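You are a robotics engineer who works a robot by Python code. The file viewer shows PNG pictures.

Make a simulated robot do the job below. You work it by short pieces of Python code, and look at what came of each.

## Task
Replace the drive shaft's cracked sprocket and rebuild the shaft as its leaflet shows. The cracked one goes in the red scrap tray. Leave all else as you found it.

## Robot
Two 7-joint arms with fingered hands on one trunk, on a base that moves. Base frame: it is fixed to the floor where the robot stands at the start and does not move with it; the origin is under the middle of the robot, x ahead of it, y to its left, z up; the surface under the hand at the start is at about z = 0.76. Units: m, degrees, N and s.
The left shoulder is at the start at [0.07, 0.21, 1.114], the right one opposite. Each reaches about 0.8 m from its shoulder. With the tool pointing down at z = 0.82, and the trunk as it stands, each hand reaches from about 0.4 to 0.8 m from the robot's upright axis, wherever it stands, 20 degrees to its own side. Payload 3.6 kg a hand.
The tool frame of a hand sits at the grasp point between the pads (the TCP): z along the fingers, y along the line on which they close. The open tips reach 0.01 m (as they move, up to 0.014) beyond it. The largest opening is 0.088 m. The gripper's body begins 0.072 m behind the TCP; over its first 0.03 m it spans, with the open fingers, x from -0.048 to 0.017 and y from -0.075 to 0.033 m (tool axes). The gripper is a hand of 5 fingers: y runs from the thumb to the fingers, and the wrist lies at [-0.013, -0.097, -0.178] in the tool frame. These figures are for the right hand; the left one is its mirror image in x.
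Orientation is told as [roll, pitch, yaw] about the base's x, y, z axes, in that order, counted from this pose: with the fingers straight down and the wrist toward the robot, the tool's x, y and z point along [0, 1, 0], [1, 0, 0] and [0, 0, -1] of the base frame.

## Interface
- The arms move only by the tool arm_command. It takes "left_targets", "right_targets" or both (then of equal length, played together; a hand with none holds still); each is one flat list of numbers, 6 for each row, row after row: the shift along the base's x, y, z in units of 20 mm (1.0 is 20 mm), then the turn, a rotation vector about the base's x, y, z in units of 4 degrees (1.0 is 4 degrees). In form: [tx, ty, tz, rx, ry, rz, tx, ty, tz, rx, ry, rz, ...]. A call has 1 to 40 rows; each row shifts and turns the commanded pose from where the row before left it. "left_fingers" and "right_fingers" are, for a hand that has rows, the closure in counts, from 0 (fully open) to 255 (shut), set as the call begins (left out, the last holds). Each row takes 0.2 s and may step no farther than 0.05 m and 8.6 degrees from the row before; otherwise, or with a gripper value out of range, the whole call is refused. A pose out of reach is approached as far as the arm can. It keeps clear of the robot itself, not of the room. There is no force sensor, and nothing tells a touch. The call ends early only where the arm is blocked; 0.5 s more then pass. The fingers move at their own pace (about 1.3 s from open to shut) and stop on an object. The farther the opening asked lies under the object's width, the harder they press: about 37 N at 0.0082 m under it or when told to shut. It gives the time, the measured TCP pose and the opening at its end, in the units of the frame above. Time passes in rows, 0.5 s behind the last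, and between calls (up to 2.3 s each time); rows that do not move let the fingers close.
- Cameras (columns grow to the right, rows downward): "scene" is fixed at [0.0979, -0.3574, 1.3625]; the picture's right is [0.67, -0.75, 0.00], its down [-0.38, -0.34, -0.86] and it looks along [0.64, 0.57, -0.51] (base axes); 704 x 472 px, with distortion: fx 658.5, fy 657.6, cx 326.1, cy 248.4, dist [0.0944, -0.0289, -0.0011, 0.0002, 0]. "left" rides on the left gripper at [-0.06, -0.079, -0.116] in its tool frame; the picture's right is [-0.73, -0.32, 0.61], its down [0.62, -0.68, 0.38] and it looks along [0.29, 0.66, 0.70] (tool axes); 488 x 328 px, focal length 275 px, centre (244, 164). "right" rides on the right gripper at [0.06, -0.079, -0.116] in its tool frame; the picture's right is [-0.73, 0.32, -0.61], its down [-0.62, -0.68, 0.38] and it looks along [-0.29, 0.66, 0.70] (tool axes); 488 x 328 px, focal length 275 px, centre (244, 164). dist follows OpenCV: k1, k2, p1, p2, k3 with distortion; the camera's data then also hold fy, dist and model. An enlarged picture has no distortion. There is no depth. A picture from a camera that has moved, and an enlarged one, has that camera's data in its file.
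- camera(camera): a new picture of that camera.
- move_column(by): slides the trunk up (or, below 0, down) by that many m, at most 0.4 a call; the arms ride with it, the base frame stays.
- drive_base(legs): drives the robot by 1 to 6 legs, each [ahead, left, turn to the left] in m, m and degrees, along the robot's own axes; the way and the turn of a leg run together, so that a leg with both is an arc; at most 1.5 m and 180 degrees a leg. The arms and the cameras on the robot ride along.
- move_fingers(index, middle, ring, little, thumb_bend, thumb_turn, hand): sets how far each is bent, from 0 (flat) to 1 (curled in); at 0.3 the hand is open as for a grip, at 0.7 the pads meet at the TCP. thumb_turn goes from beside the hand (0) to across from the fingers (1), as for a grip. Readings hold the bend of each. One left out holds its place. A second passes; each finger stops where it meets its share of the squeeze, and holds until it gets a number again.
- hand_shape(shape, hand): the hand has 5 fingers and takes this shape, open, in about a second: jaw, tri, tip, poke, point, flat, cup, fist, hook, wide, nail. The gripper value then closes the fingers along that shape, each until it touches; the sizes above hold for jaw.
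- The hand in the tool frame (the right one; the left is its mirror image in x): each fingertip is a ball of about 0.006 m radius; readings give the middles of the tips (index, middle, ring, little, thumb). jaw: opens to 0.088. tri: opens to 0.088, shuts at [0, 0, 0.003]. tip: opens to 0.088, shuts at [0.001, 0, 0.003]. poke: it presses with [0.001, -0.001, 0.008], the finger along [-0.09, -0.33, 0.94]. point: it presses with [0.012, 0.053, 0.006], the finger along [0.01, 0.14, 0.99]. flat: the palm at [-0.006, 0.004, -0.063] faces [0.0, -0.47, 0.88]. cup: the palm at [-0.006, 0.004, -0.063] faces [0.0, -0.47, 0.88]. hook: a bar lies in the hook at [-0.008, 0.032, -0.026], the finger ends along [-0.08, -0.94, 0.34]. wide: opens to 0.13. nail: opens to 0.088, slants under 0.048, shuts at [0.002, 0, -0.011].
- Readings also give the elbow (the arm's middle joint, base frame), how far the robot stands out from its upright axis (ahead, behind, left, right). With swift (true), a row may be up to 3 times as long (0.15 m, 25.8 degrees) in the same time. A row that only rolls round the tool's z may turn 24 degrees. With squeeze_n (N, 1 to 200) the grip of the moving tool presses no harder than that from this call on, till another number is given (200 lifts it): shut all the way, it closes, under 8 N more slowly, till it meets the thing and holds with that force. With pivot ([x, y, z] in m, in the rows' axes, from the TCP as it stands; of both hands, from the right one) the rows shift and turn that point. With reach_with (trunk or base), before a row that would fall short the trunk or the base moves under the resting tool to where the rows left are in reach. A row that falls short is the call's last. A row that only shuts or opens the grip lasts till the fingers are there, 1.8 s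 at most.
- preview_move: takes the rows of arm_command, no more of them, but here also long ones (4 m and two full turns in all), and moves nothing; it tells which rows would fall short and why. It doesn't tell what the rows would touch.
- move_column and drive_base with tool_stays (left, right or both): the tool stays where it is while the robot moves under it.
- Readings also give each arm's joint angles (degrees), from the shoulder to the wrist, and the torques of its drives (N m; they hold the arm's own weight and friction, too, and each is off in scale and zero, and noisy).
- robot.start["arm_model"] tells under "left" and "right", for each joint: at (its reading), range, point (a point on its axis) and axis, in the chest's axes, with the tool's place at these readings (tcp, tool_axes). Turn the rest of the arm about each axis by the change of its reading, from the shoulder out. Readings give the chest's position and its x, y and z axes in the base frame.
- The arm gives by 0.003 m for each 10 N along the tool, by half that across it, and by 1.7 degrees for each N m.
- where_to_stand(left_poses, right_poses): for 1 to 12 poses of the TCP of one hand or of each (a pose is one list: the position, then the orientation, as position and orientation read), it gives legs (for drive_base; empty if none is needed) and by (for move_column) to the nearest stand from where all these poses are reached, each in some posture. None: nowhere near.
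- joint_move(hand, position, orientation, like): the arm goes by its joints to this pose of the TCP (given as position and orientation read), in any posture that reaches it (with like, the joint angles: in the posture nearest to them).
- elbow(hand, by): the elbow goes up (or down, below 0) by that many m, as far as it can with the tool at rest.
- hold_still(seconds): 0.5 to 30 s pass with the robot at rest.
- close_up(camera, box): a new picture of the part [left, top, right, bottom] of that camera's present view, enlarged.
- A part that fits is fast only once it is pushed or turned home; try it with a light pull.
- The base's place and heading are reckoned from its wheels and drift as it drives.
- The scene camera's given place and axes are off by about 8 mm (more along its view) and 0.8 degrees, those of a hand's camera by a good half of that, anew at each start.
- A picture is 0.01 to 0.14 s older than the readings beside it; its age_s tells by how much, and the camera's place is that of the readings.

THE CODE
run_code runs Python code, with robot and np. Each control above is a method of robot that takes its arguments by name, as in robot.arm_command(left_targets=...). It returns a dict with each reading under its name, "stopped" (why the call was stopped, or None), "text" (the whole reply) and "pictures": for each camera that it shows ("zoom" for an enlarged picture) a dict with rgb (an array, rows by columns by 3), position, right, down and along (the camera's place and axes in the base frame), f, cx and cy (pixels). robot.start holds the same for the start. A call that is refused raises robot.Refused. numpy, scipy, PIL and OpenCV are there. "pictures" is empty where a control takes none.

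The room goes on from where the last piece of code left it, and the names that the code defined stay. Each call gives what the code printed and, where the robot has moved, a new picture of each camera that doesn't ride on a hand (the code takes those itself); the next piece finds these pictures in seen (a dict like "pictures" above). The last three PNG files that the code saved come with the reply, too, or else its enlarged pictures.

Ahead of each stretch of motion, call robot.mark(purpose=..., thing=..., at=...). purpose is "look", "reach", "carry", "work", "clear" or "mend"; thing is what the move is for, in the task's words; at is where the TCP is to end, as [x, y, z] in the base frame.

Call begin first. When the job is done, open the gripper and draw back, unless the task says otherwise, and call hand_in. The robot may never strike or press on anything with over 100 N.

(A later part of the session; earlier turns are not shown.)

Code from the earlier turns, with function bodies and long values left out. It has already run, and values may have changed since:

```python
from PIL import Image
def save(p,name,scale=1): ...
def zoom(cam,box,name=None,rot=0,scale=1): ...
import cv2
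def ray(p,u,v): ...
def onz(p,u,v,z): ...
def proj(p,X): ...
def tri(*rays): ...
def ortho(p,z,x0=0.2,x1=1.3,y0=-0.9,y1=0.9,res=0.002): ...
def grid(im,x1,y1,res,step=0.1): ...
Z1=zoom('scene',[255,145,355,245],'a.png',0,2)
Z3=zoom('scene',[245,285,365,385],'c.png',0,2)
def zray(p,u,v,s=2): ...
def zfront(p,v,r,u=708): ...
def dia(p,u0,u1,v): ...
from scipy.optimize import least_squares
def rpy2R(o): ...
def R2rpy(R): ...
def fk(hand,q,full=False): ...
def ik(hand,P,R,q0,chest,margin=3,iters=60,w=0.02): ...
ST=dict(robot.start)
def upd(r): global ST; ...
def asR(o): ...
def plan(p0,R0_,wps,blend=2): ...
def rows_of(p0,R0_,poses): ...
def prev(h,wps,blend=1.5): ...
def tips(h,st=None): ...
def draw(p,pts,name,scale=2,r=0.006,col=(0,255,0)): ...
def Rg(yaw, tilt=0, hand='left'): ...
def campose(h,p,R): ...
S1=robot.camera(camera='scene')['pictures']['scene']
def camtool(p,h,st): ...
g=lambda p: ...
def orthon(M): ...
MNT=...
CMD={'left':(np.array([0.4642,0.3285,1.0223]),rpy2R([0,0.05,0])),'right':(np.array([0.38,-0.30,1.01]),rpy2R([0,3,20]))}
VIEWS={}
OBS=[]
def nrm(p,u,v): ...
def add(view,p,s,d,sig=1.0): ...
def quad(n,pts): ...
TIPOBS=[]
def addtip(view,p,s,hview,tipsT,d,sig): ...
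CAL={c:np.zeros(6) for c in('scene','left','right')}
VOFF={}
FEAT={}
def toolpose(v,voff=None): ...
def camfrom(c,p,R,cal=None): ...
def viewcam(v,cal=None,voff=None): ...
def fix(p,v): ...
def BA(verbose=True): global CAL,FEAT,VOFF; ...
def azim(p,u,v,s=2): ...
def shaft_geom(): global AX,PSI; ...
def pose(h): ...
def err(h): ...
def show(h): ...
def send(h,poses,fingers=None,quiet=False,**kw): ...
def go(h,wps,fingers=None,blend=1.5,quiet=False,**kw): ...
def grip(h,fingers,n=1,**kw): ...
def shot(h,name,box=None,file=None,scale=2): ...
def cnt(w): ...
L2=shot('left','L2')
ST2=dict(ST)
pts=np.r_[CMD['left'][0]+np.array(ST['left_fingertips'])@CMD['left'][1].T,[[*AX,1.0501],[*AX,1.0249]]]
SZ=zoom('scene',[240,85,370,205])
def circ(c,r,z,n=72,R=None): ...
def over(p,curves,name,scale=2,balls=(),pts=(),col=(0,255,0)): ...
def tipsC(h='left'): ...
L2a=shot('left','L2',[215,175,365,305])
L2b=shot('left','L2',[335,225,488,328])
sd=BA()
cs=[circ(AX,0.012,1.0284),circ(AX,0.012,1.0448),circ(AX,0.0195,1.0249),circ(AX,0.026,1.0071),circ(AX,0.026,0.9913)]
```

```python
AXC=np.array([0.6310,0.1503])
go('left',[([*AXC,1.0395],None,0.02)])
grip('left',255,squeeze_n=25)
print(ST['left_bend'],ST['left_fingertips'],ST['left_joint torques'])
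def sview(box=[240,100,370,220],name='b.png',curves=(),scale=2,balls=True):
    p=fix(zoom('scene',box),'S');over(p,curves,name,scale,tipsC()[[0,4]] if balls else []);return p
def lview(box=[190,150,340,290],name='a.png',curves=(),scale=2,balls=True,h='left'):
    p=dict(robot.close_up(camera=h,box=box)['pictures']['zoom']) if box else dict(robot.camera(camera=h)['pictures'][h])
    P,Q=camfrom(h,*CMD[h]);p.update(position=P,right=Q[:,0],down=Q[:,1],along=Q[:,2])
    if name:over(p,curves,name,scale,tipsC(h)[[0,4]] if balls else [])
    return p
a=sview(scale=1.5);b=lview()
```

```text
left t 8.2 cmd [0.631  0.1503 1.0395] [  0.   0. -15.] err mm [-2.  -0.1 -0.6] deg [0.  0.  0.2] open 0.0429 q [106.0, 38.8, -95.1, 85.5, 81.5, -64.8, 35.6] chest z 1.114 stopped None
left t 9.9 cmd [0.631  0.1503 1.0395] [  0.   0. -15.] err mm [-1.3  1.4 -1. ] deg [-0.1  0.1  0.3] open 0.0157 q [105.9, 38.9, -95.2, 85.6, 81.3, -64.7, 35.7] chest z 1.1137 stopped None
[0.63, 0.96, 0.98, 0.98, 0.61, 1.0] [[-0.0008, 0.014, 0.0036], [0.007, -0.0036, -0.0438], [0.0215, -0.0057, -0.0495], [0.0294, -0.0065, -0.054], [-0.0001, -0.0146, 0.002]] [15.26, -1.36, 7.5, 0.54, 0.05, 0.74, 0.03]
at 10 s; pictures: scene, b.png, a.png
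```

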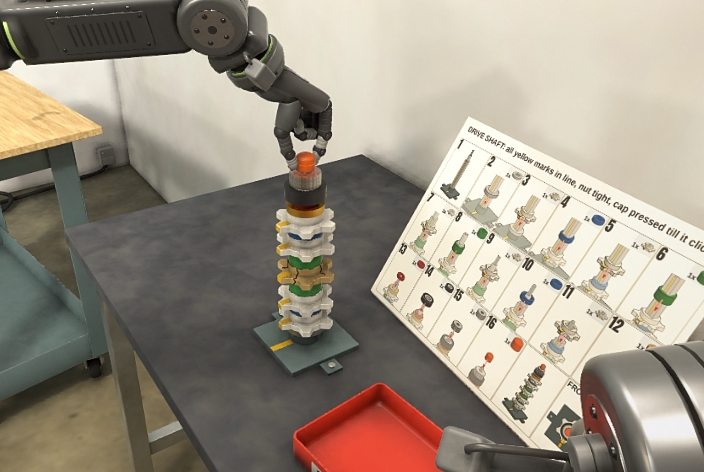

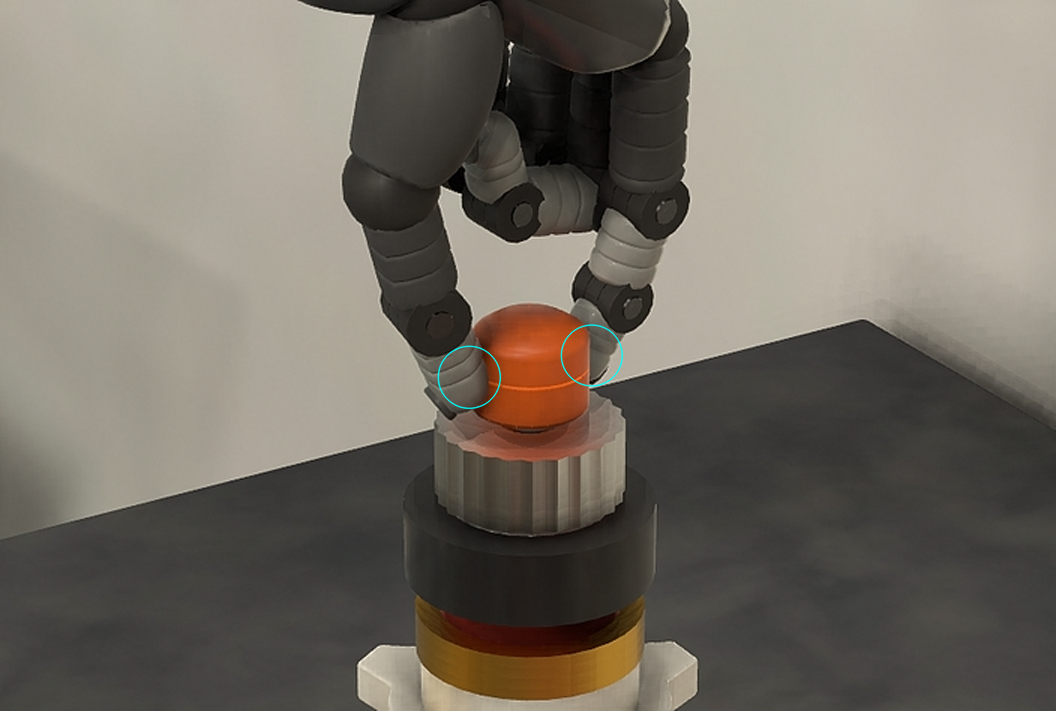

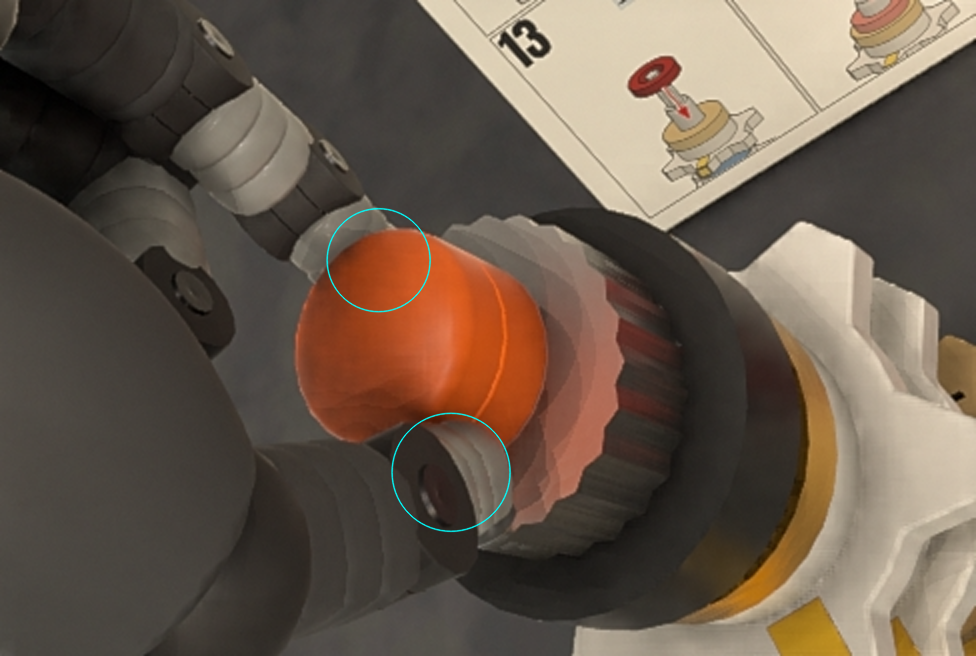

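```python
cs=[circ(AX,0.012,1.0284),circ(AX,0.012,1.0365),circ(AX,0.0195,1.0247),circ(AX,0.026,1.0069),circ(AX,0.026,0.991)]
b=lview(curves=cs,scale=2.5);over(b,cs,'a.png',2.5,tipsC()[[0,4]],list(FEAT.values()))
a=sview([275,130,340,190],curves=cs[:2])
print(tipsC()[[0,4]]-np.r_[AX,0])
```

```text
[[ 0.0135 -0.0046  1.0359]
 [-0.0139  0.0035  1.0375]]
at 10 s; pictures: a.png, b.png
```

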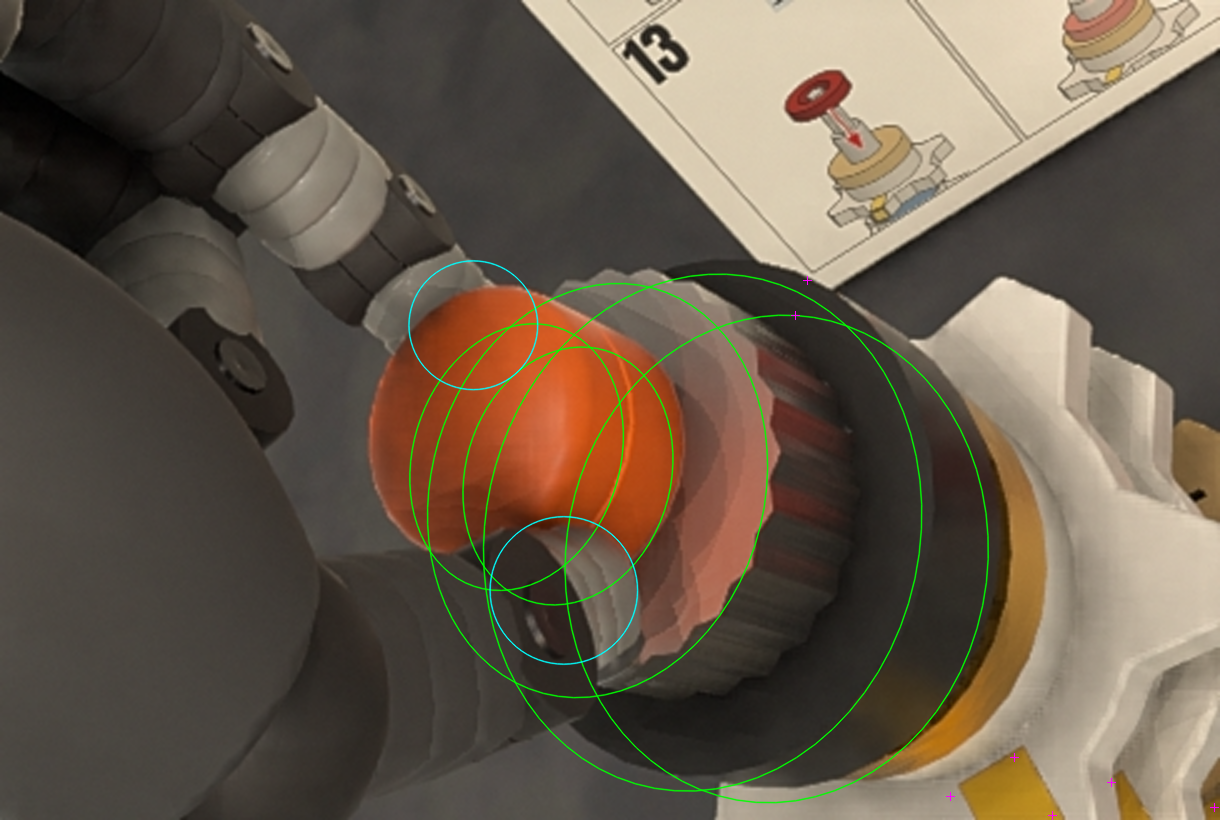

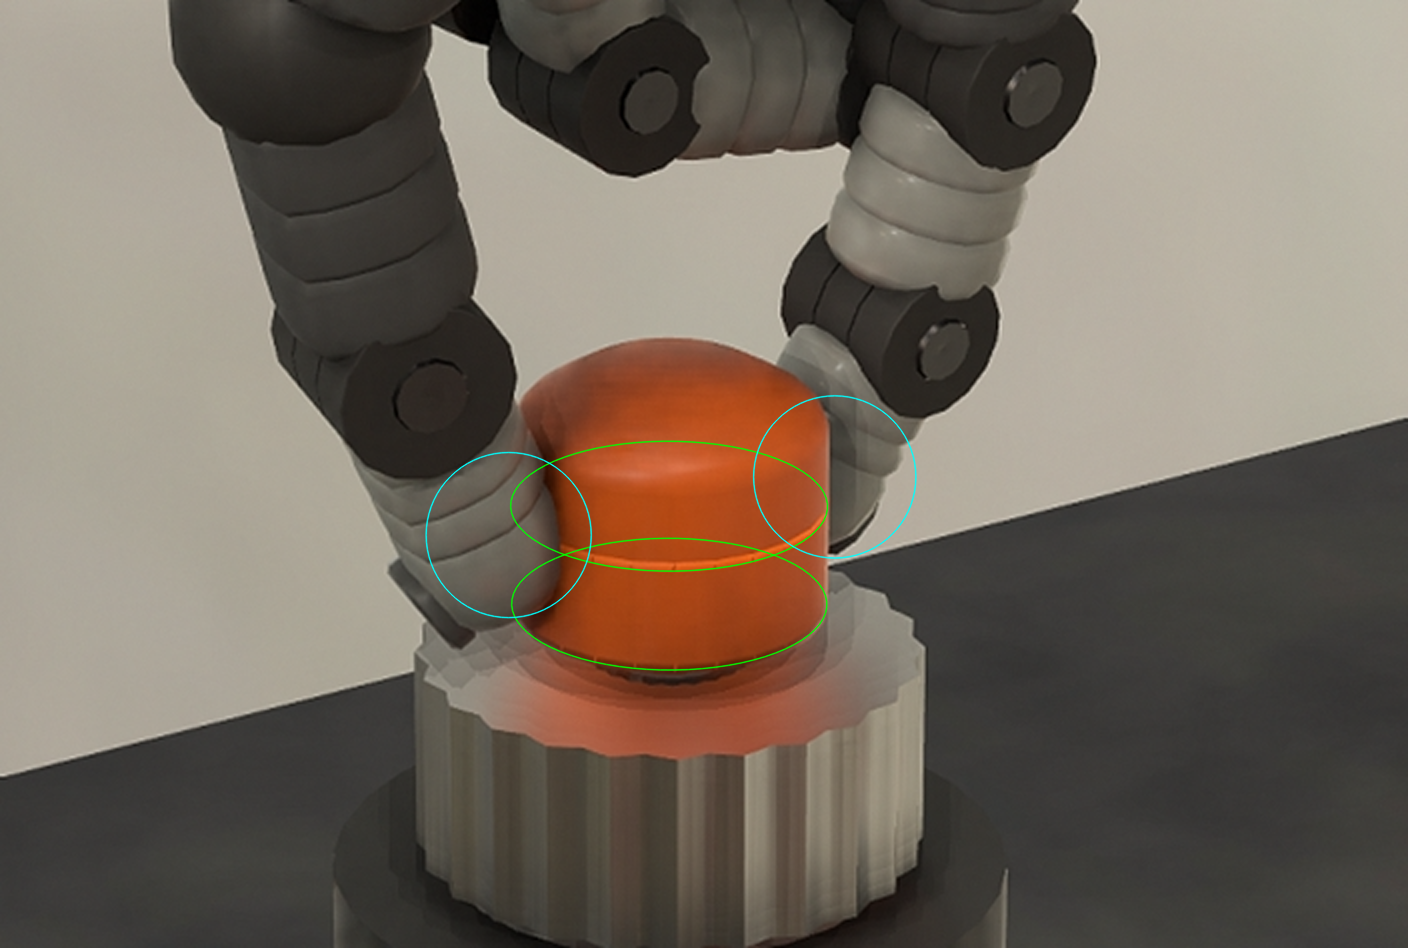

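```python
robot.mark(purpose='work',thing='cap',at=[0.631,0.150,1.075])
go('left',[([*AXC,1.052],None,0.004),([*AXC,1.075],None,0.012)],blend=1)
print(ST['left_bend'],ST['left_fingertips'],ST['left_joint torques'])
a=sview([265,105,350,195]);b=lview()
```

```text
left t 11.9 cmd [0.631  0.1503 1.075 ] [  0.   0. -15.] err mm [-0.4 -0.1 -0.2] deg [-0.1  0.   0.2] open 0.0136 q [108.5, 37.3, -92.7, 82.2, 84.2, -68.6, 33.0] chest z 1.115 stopped None
[0.63, 1.0, 1.0, 1.0, 0.61, 1.0] [[-0.001, 0.0123, 0.0035], [0.0074, -0.0026, -0.0487], [0.0211, -0.0045, -0.0556], [0.0315, -0.006, -0.059], [0.0013, -0.0148, 0.002]] [14.55, -1.58, 6.32, -0.5, -0.22, 0.33, -0.07]
at 12 s; pictures: scene, b.png, a.png
```

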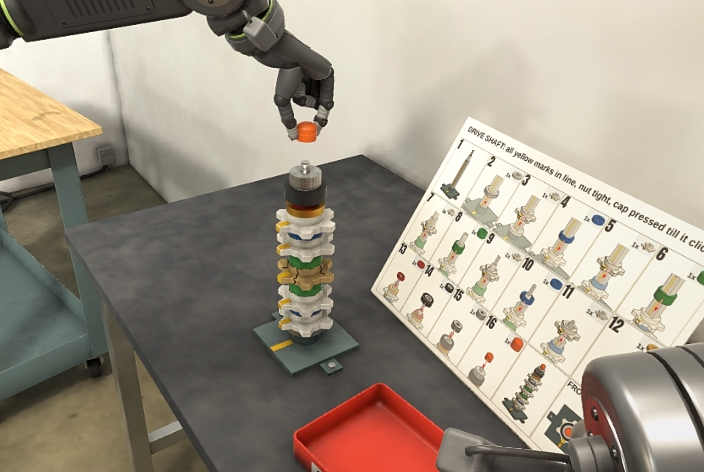

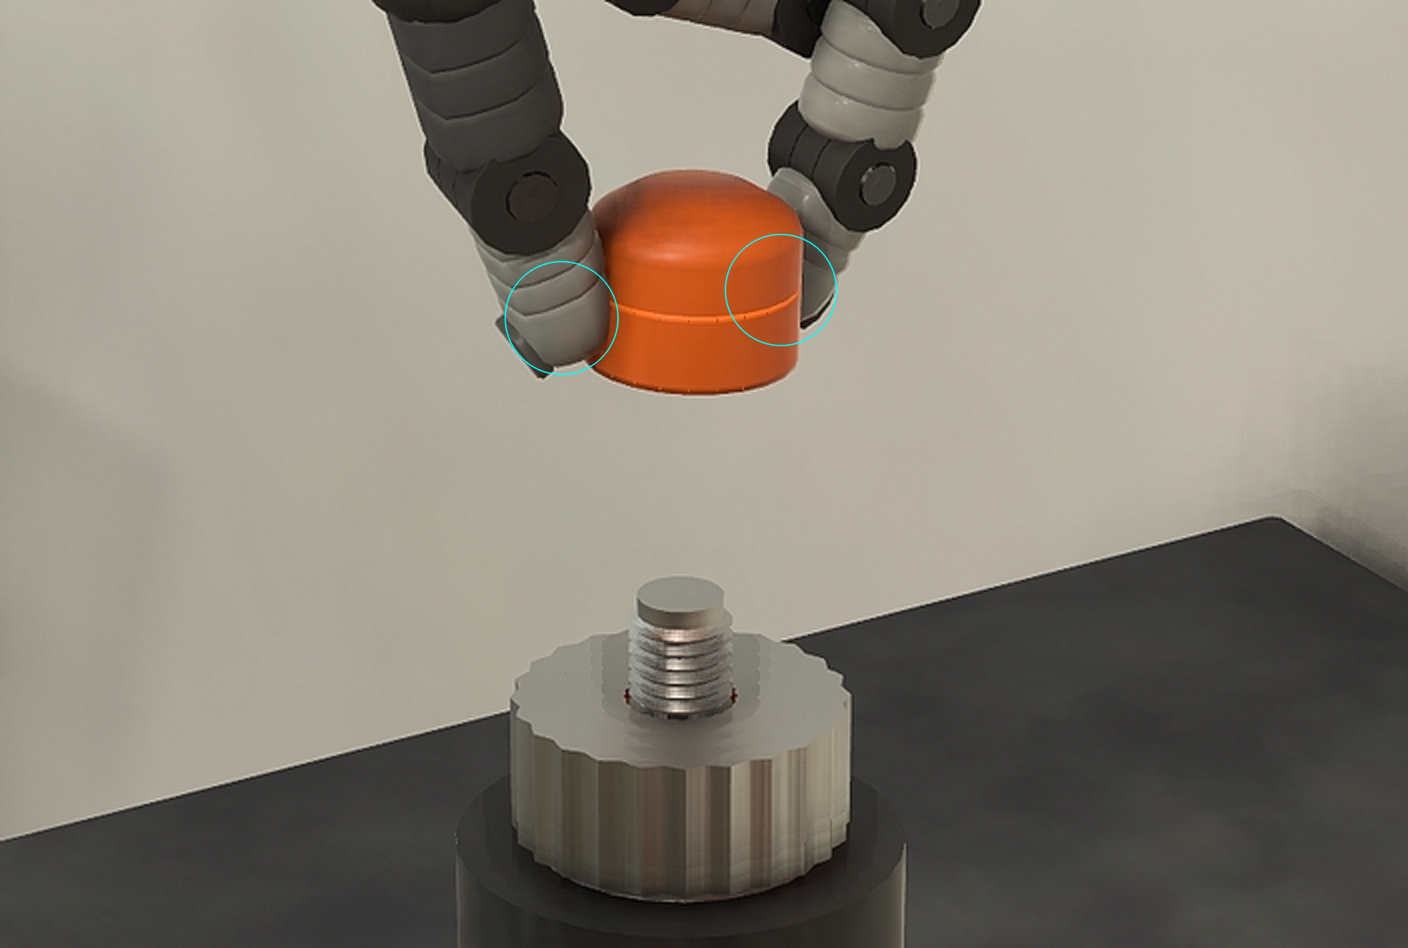

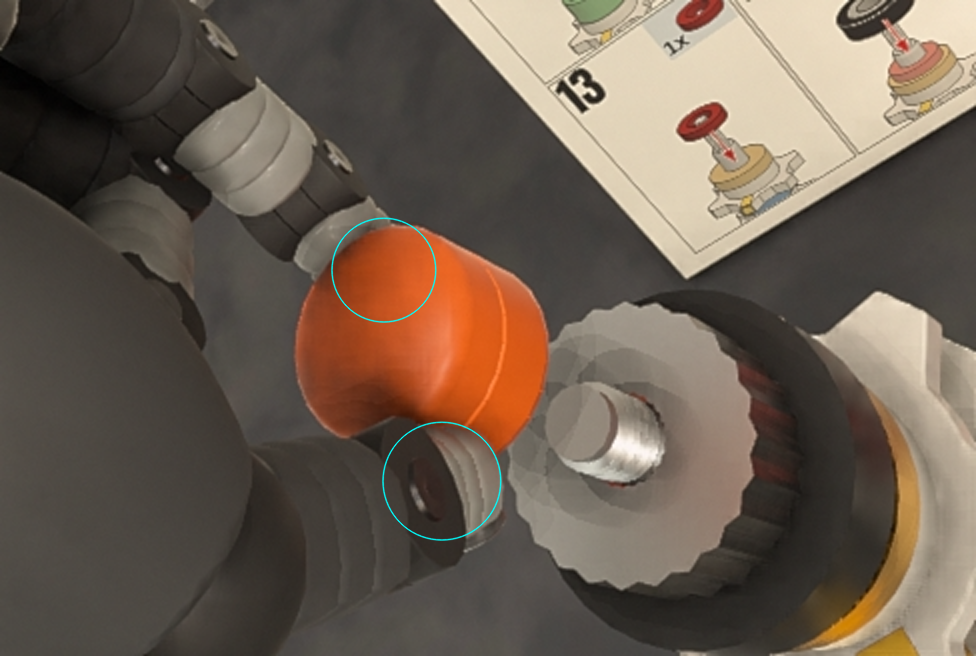

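```python
def zat(p,u,v,r=0,c=None,s=2):
    c=AX if c is None else c
    o,d=ray(p,u/s,v/s);return o[2]+d[2]/np.hypot(*d[:2])*(np.linalg.norm(np.array(c)[:2]-o[:2])-r)
print('cap bottom',zat(a,693,394,0.012),'shaft top',zat(a,680,594),'thread dia px',(735-629)/2/a['f']*0.80)
z3=fix(Z3,'S');zp=np.mean([FEAT[k][2] for k in('sto+','sto-','sti+','sti-')]);B=onz(z3,583/2,833/2,zp);ZT=zat(z3,583,878,0,B);print('table',zp,ZT)
SPOT={'cap':np.array([0.480,0.145])}
off=1.075-zat(a,693,394,0.012);print(off)
robot.mark(purpose='carry',thing='cap',at=[*SPOT['cap'],round(ZT+off,3)])
go('left',[([0.51,0.147,1.07],None),([*SPOT['cap'],0.96],None),([*SPOT['cap'],ZT+off+0.02],None),([*SPOT['cap'],ZT+off+0.004],None,0.012)],squeeze_n=12)
def sbox(X,w=70):
    u,v=proj(fix(S1,'S'),X)[0];h=w*472/704
    u=np.clip(u,w/2,704-w/2);v=np.clip(v,h/2,472-h/2)
    return [int(u-w/2),int(v-h/2),int(u+w/2),int(v+h/2)]
a=sview(sbox(CMD['left'][0],80),curves=[circ(SPOT['cap'],0.012,ZT)]);b=lview(None)
```

```text
cap bottom 1.0663350737460489 shaft top 1.0371883159857829 thread dia px 0.012170268951462442
table 0.7709575017502556 0.7626915260940568
0.0086649262539511
left t 15.0 cmd [0.48   0.145  0.7754] [  0.   0. -15.] err mm [-1.4 -1.9 -1.8] deg [-0.1  0.   0.2] open 0.0162 q [80.4, 50.1, -111.2, 118.2, 30.7, -53.9, 78.1] chest z 1.1166 stopped None
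at 15 s; pictures: scene, b.png, a.png
```

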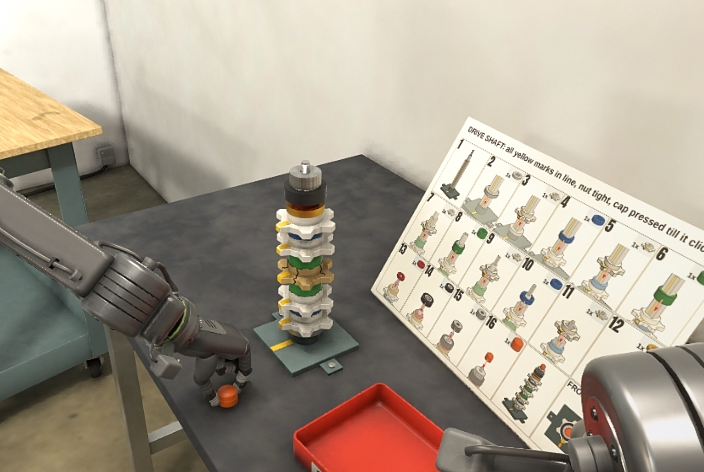

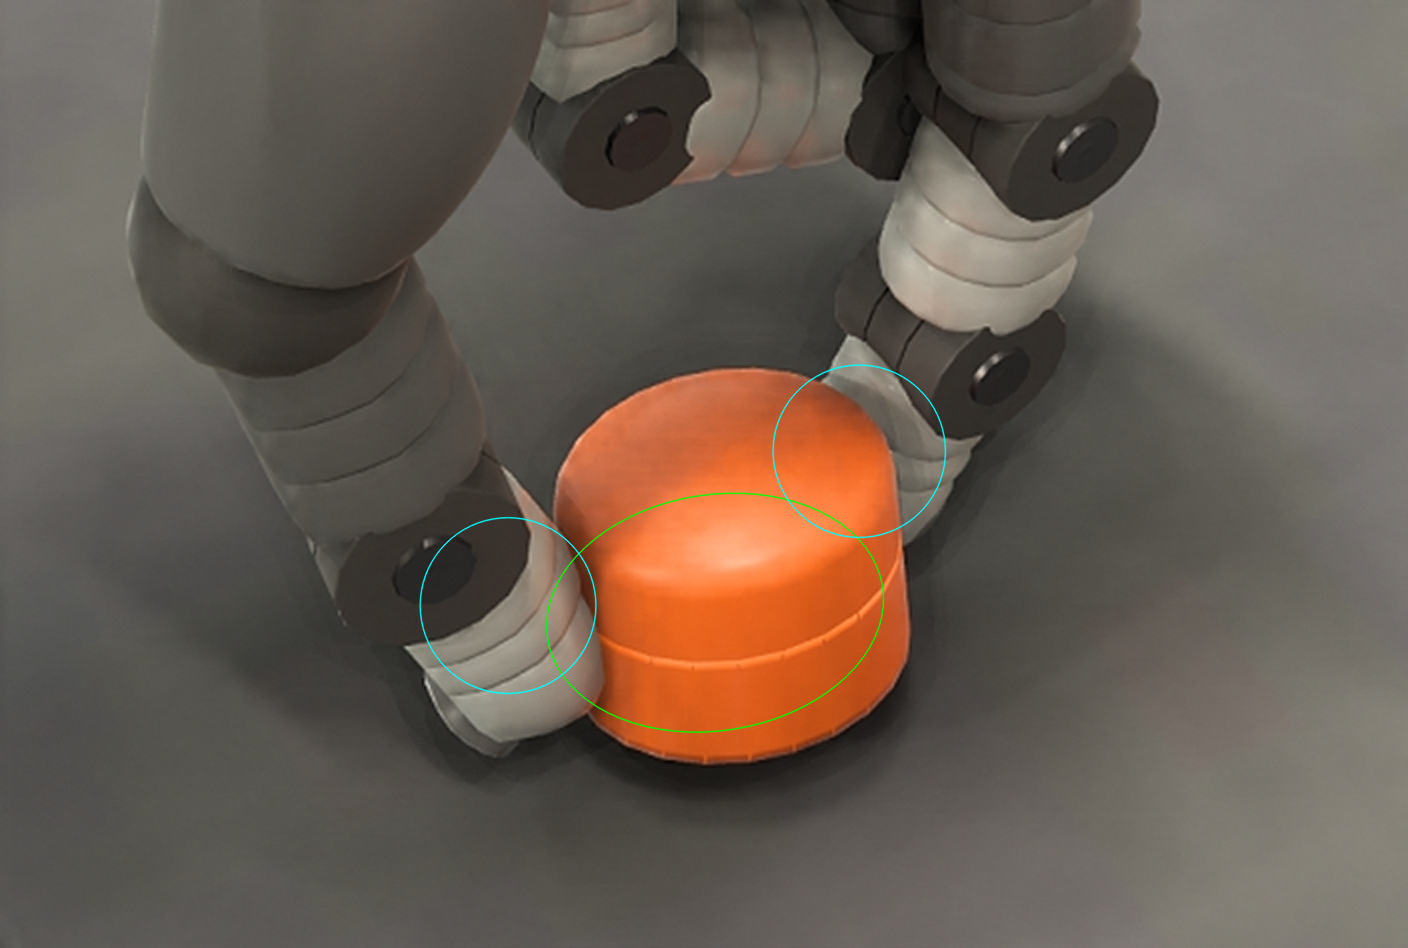

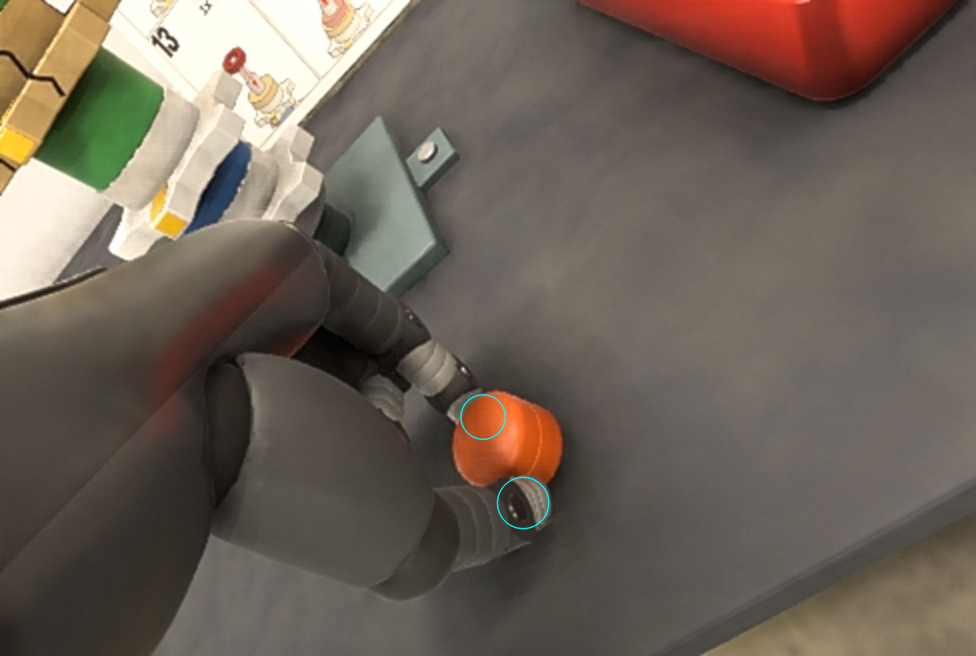

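```python
def meas(h,pic=None):
    # mean of the TCP reading and the pose that the hand camera's data give
    pic=pic or robot.camera(camera=h)['pictures'][h]
    Q=orthon(np.array([pic['right'],pic['down'],pic['along']]).T);R2=Q@MNT[h][1].T
    R1_=rpy2R(ST[h+'_orientation']);R=orthon(R1_+R2+CMD[h][1]*0.5)
    p2=np.array(pic['position'])-R@MNT[h][0];p1=np.array(ST[h+'_position'])
    return (p1+p2)/2,R,(p1-CMD[h][0])*1000,(p2-CMD[h][0])*1000
m=meas('left');print(m[2:]);VIEWS['L3']=('left',m[0],m[1]);ST3=dict(ST)
L3a=shot('left','L3',[60,50,240,170]);SZ3=zoom('scene',sbox(CMD['left'][0],80))
over(fix(L3a,'L3'),[],'a.png',3,[],list(FEAT.values()))
L3b=shot('left','L3',[0,0,150,100]);over(fix(L3b,'L3'),[],'b.png',3,[],list(FEAT.values()))
```

```text
(array([-1.4   , -1.9   , -1.7565]), array([-1.1834, -4.0673,  0.3755]))
at 15 s; pictures: a.png, b.png
```

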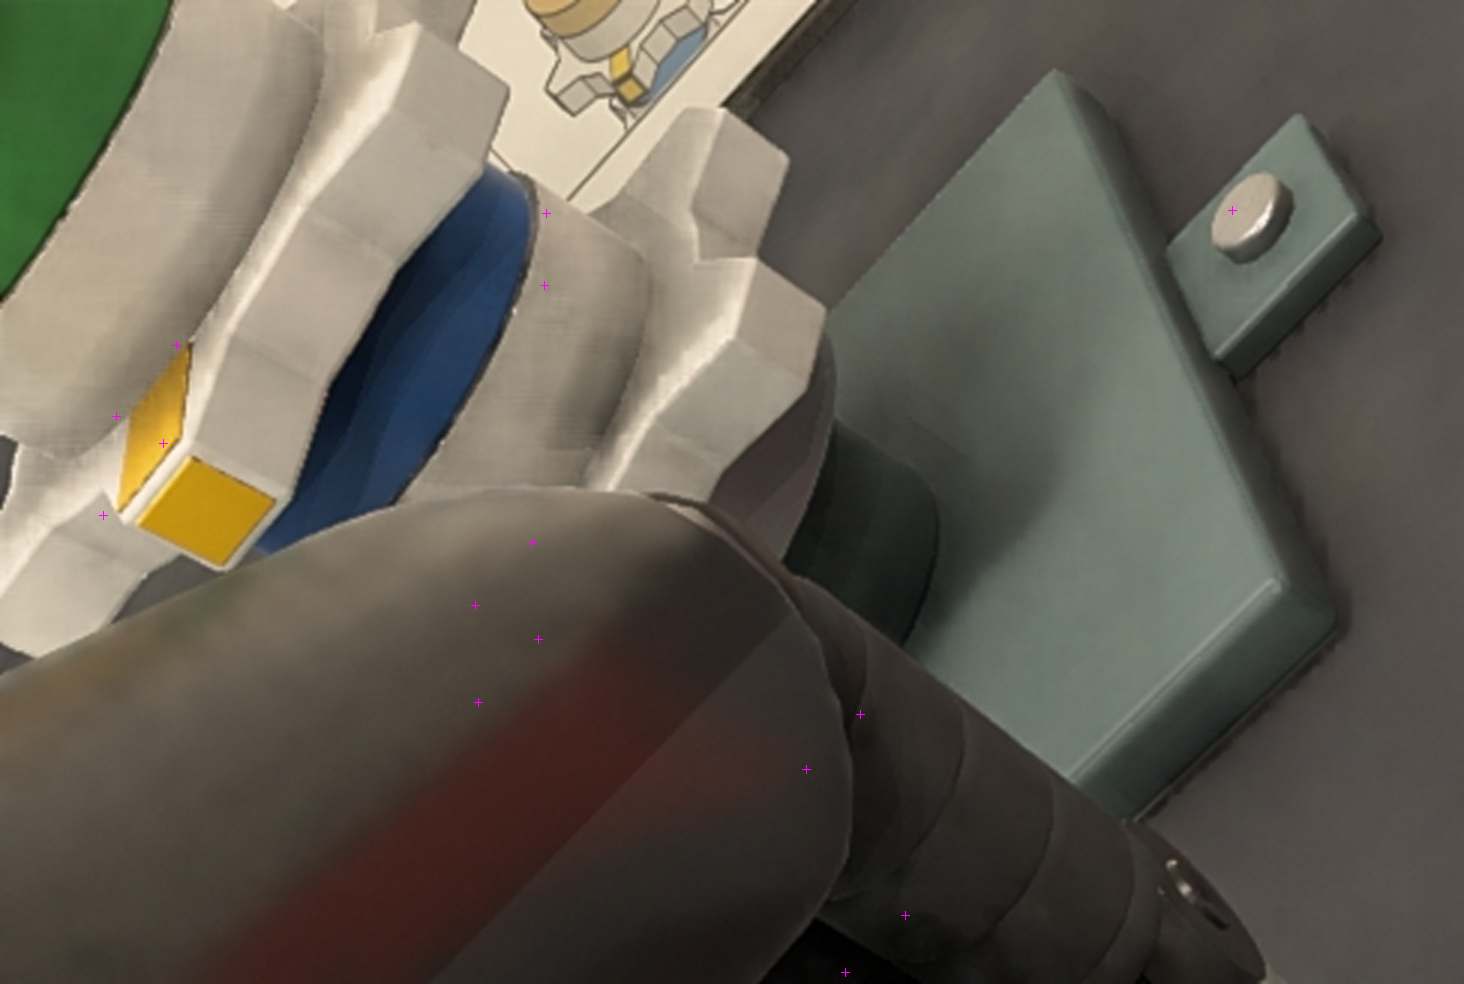

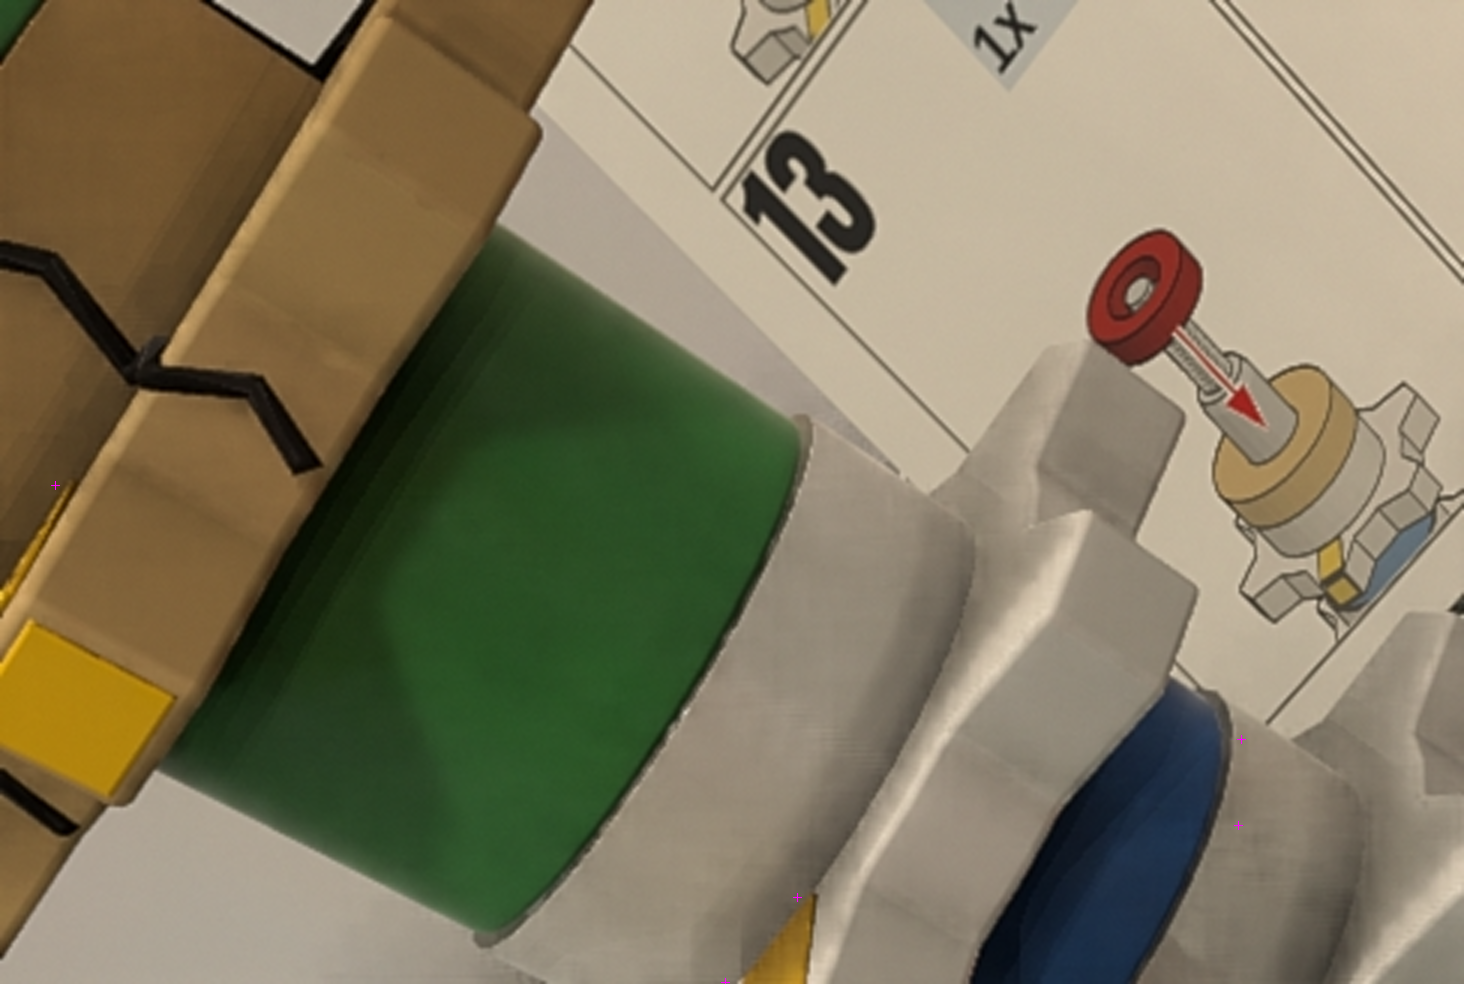

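```python
add('L3',L3a,3,{'m5o+':(119,511),'m5o-':(180,437),'m5i-':(191,342),'m5i+':(130,414),'boltR':(1244,211)},0.7)
add('L3',L3b,3,{'m7i-':(71,484)},1)
addtip('S',SZ3,2,'L3',[[0.0002,-0.016,0.0025]],{0:(508,648)},6)
import inspect
VS=[0.0008]*3+[0.002]*3
def BA(verbose=True):
    global CAL,VOFF,FEAT
    names=sorted({o[2] for o in OBS if sum(x[2]==o[2] for x in OBS)>1});hv=[v for v in VIEWS if v!='S' and (any(o[0]==v for o in OBS) or any(o[0]==v or o[2]==v for o in TIPOBS))]
    for n in names:
        if n not in FEAT:
            rs=[]
            for v,xy,k,s in OBS:
                if k==n:P,Q=viewcam(v);d=Q@np.r_[xy,1];rs.append((P,d/np.linalg.norm(d)))
            FEAT[n]=tri(*rs)[0]
    cs=['scene','left','right']
    x0=np.r_[np.concatenate([CAL[c] for c in cs]),np.concatenate([VOFF.get(v,np.zeros(6)) for v in hv]),np.concatenate([FEAT[n] for n in names])]
    def un(x):
        return {c:x[6*i:6*i+6] for i,c in enumerate(cs)},{v:x[18+6*i:24+6*i] for i,v in enumerate(hv)},{n:x[18+6*len(hv)+3*i:21+6*len(hv)+3*i] for i,n in enumerate(names)}
    ob=[o for o in OBS if o[2] in names]
    def res(x):
        cal,vo,ft=un(x);cams={v:viewcam(v,cal,vo) for v in hv+['S']};r=[]
        for v,xy,k,s in ob:
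            P,Q=cams[v];c=Q.T@(ft[k]-P);r.append((c[:2]/c[2]-xy)/s)
        for v,xy,h,t,s in TIPOBS:
            P,Q=cams[v];p,R=toolpose(h,vo);c=Q.T@(p+R@t-P);r.append((c[:2]/c[2]-xy)/s)
        r.append(cal['scene']/np.array([.006,.006,.012,.01,.01,.01]))
        for c in('left','right'):r.append(cal[c]/np.array([.003,.003,.005,.006,.006,.006]))
        for v in hv:r.append(vo[v]/np.array(VS))
        # the marks stand in a vertical line
        for k in('o+','o-','i+','i-'):
            for m in('m3','m5','m7','m9'):r.append((ft[m+k]-ft['m11'+k])[:2]/0.0005)
        return np.concatenate(r)
    s=least_squares(res,x0,x_scale=0.002,loss='soft_l1',f_scale=2.5)
    CAL,vo,ft=un(s.x);VOFF.update(vo);FEAT.update(ft)
    r=res(s.x);n=2*len(ob);m=2*len(TIPOBS)
    cov=np.linalg.inv(s.jac.T@s.jac);sd=un(np.sqrt(np.diag(cov)))
    if verbose:
        print('rms feat %.2f tips %.2f'%(r[:n].std(),r[n:n+m].std()),'worst',[(ob[i][0],ob[i][2],round(float(np.hypot(*r[2*i:2*i+2])),1)) for i in np.argsort(-np.hypot(r[0:n:2],r[1:n:2]))[:4]])
        for c in cs:print(c,CAL[c][:3]*1000,np.degrees(CAL[c][3:]))
        print({v:(VOFF[v][:3]*1000).round(1).tolist() for v in hv})
    return sd[2]
sd=BA();shaft_geom()
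z3=fix(Z3,'S');zp=np.mean([FEAT[k][2] for k in('sto+','sto-','sti+','sti-')]);B=onz(z3,583/2,833/2,zp);ZT=zat(z3,583,878,0,B);print('table',zp,ZT,sd['sto+'])
print('L3 true-cmd',(toolpose('L3')[0]-CMD['left'][0])*1000)
print('cap centre',tri(ray(fix(SZ3,'S'),741/2,642/2),ray(fix(L3b,'L3'),*proj(b,b['position']+ray(b,527/2,445/2)[1]*0.1)[0])) if False else '')
```

```text
rms feat 0.35 tips 0.74 worst [('R0', 'lfi', 1.7), ('R0', 'lf', 1.1), ('S', 'm7o-', 1.0), ('S', 'boltR', 1.0)]
scene [-7.0463 -2.8527  6.8616] [-0.8707  0.6216 -0.7625]
left [ 0.803  -4.0101  5.7433] [ 0.0317 -0.1168  0.0874]
right [-3.4279 -0.0662 -4.7369] [-0.0916 -0.4119 -0.012 ]
{'L0': [0.6, -0.3, -0.1], 'R1': [0.1, -0.1, 0.1], 'R0': [-0.2, 0.1, 0.3], 'L2': [-0.5, -0.1, -0.4], 'L3': [0.0, 0.3, 0.1]}
psi -14.818108480814763 -15.26264729012766
cap [0.6309 0.1504] dia 0.0241 top 1.0446 bot 1.0282
nut [0.631  0.1503] dia 0.0391 top 1.0246 bot 1.0081
bearing [0.6311 0.1503] dia 0.0523 top 1.0068 bot 0.9909
red [0.6309 0.1504] dia 0.0384 top 0.9873 bot 0.9824
brass [0.6311 0.1503] dia 0.0481 top 0.9829 bot 0.9728
hub11 [0.6311 0.1503] dia 0.0465 top 0.9724 bot 0.9610
hub9 [0.6311 0.1503] dia 0.0462 top 0.9402 bot 0.9282
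green [0.6312 0.1503] dia 0.0442 top 0.9153 bot 0.8970
hub7 [0.6312 0.1503] dia 0.0461 top 0.8968 bot 0.8849
hub5 [0.6313 0.1503] dia 0.0463 top 0.8538 bot 0.8417
[0.6311 0.1503] cap top 1.049888954633147
table 0.7702763550077464 0.7619933818939215 [0.0007 0.0006 0.001 ]
L3 true-cmd [-1.2628 -2.7154 -0.6325]
cap centre
at 15 s; pictures: none, as the robot has not moved
```

```python
p,R=pose('left')
go('left',[(p+[0,0,-0.0035],None,0.003)],blend=0.5)
print(ST['left_joint torques'])
PLACED={'cap':pose('left')}
robot.mark(purpose='clear',thing='cap',at=[0.48,0.145,0.82])
grip('left',cnt(0.044))
p,R=pose('left')
prev('left',[(p+[0,0,0.04],None),([0.50,0.17,1.0],[0,0,-35]),([0.56,0.17,1.075],[0,0,-60]),([*AX,1.075],[0,0,-85]),([*AX,1.02],[0,0,-85],0.05),([*AX,1.02],[0,0,60],0.05,20)],blend=0.5)
a=sview(sbox(CMD['left'][0],80),scale=1);b=lview(scale=1.5)
```

```text
left t 15.9 cmd [0.48   0.145  0.7719] [  0.   0. -15.] err mm [-2.1 -0.5  0.6] deg [-0.1  0.   0.2] open 0.0163 q [80.1, 50.1, -111.3, 118.0, 30.3, -53.6, 78.2] chest z 1.1166 stopped None
[10.3, 0.46, 5.55, 1.59, -0.43, 0.15, -0.04]
left t 17.5 cmd [0.48   0.145  0.7719] [  0.   0. -15.] err mm [-2.1 -0.6  0.5] deg [-0.1  0.   0.2] open 0.0443 q [80.1, 50.1, -111.3, 118.0, 30.3, -53.6, 78.2] chest z 1.1166 stopped None
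22 rows: every row is in reach
left fingertips at the last pose, as now bent (base frame): [[0.644, 0.174, 1.016], [0.623, 0.15, 1.06], [0.609, 0.155, 1.067], [0.6, 0.159, 1.073], [0.616, 0.124, 1.018]]
at 18 s; pictures: scene, b.png, a.png
```

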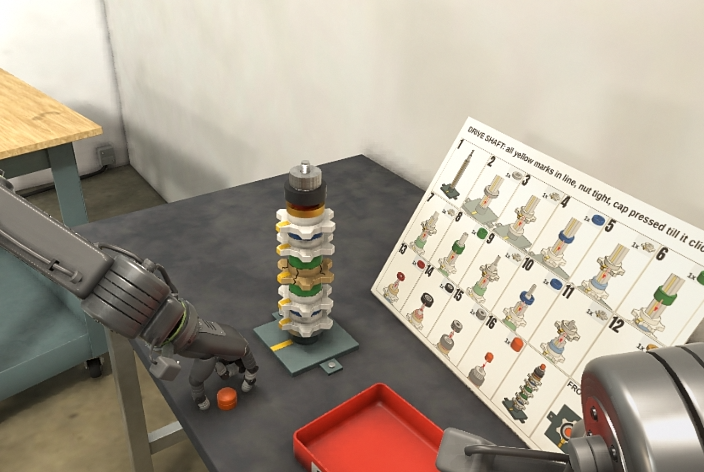

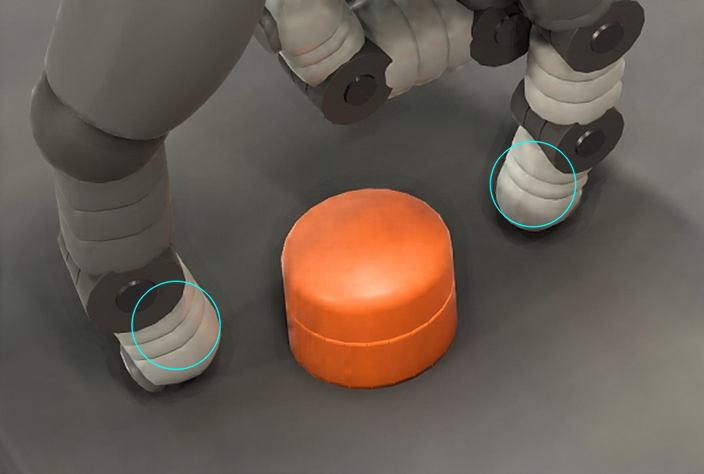

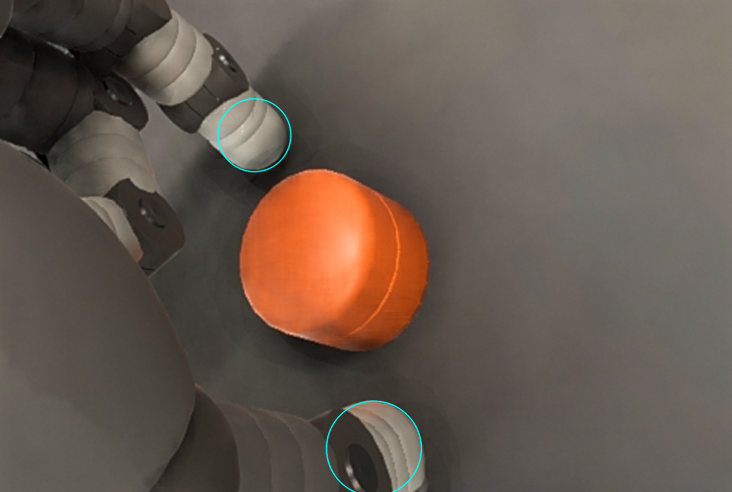

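```python
p,R=pose('left')
for y0,y1 in ((-95,70),(-110,60),(-85,90)):
    prev('left',[(p+[0,0,0.04],None),([0.50,0.17,1.0],[0,0,-35]),([0.56,0.17,1.075],[0,0,-60]),([*AX,1.075],[0,0,y0],0.05,15),([*AX,1.02],[0,0,y0],0.05),([*AX,1.02],[0,0,(y0+y1)/2],0.05,12),([*AX,1.02],[0,0,y1],0.05,12)],blend=0.5)
```

```text
27 rows: left hand would fall short: row 12 (row 12: joint 5, 6 at its end (1 is at the shoulder); short by 0.013 m and 6.0 degrees; another posture of the arm reaches the last pose; with reach_with the robot looks for a place from which the rows are in reach)
left fingertips at the last pose, as now bent (base frame): [[0.64, 0.176, 1.016], [0.623, 0.149, 1.06], [0.608, 0.151, 1.067], [0.599, 0.153, 1.073], [0.62, 0.122, 1.018]]
29 rows: left hand would fall short: row 12, 13, 14, 15, 16 (row 12: joint 5, 6 at its end (1 is at the shoulder); short by 0.005 m and 3.0 degrees; another posture of the arm reaches the last pose; with reach_with the robot looks for a place from which the rows are in reach)
left fingertips at the last pose, as now bent (base frame): [[0.644, 0.174, 1.016], [0.622, 0.15, 1.06], [0.609, 0.155, 1.067], [0.6, 0.159, 1.073], [0.615, 0.124, 1.018]]
27 rows: left hand would fall short: row 26, 27 (row 26: joint 3, 6 at its end (1 is at the shoulder); short by 0.002 m and 10.0 degrees; the last pose is in reach with the trunk moved by 0.25 m; with reach_with the robot looks for a place from which the rows are in reach)
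left fingertips at the last pose, as now bent (base frame): [[0.63, 0.177, 1.016], [0.623, 0.146, 1.06], [0.609, 0.143, 1.067], [0.599, 0.142, 1.073], [0.63, 0.12, 1.018]]
at 18 s; pictures: scene
```

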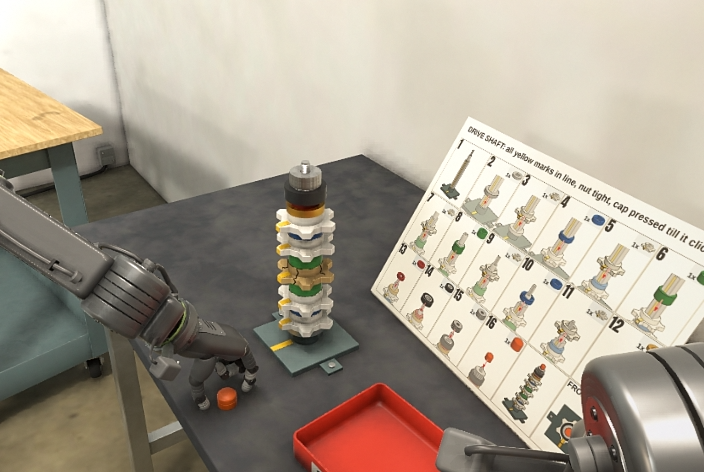

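```python
p,R=pose('left')
robot.mark(purpose='reach',thing='nut',at=[0.631,0.150,1.02])
go('left',[(p+[0,0,0.04],None),([0.50,0.17,1.0],[0,0,-45]),([0.56,0.165,1.068],[0,0,-68]),([*AX,1.068],[0,0,-82])])
r=upd(robot.hand_shape(shape='tri',hand='left'));print(ST['left_bend'],ST['left_fingertips'],ST['left_opening']);show('left')
m=meas('left');print(m[2:])
cs=[circ(AX,0.0195,1.0246),circ(AX,0.026,1.0068),circ(AX,0.026,0.991),circ(AX,0.005,1.0372)]
a=sview([245,90,365,210],curves=cs,scale=1.5);b=lview([200,150,380,328],curves=cs,scale=2.5)
```

```text
left t 20.8 cmd [0.6311 0.1503 1.068 ] [  0.   0. -82.] err mm [-2.9  0.6  1.7] deg [-0.1 -0.1  0. ] open 0.0443 q [108.5, 25.9, -102.1, 46.1, 137.4, -80.9, -62.6] chest z 1.112 stopped None
[0.32, 0.34, 0.95, 0.97, 0.34, 0.98] [[-0.007, 0.0458, 0.0031], [0.0076, 0.045, 0.0042], [0.0212, -0.0061, -0.0476], [0.0317, -0.007, -0.0528], [-0.0001, -0.0502, 0.0016]] 0.0797
left t 21.7 cmd [0.6311 0.1503 1.068 ] [  0.   0. -82.] err mm [-3.   0.5  2. ] deg [ 0.  -0.2  0.1] open 0.0797 q [108.6, 26.1, -102.1, 46.5, 137.2, -80.7, -62.4] chest z 1.112 stopped None
(array([-2.989 ,  0.4813,  2.    ]), array([-1.5775, -1.4346,  3.0689]))
at 22 s; pictures: scene, b.png, a.png
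```

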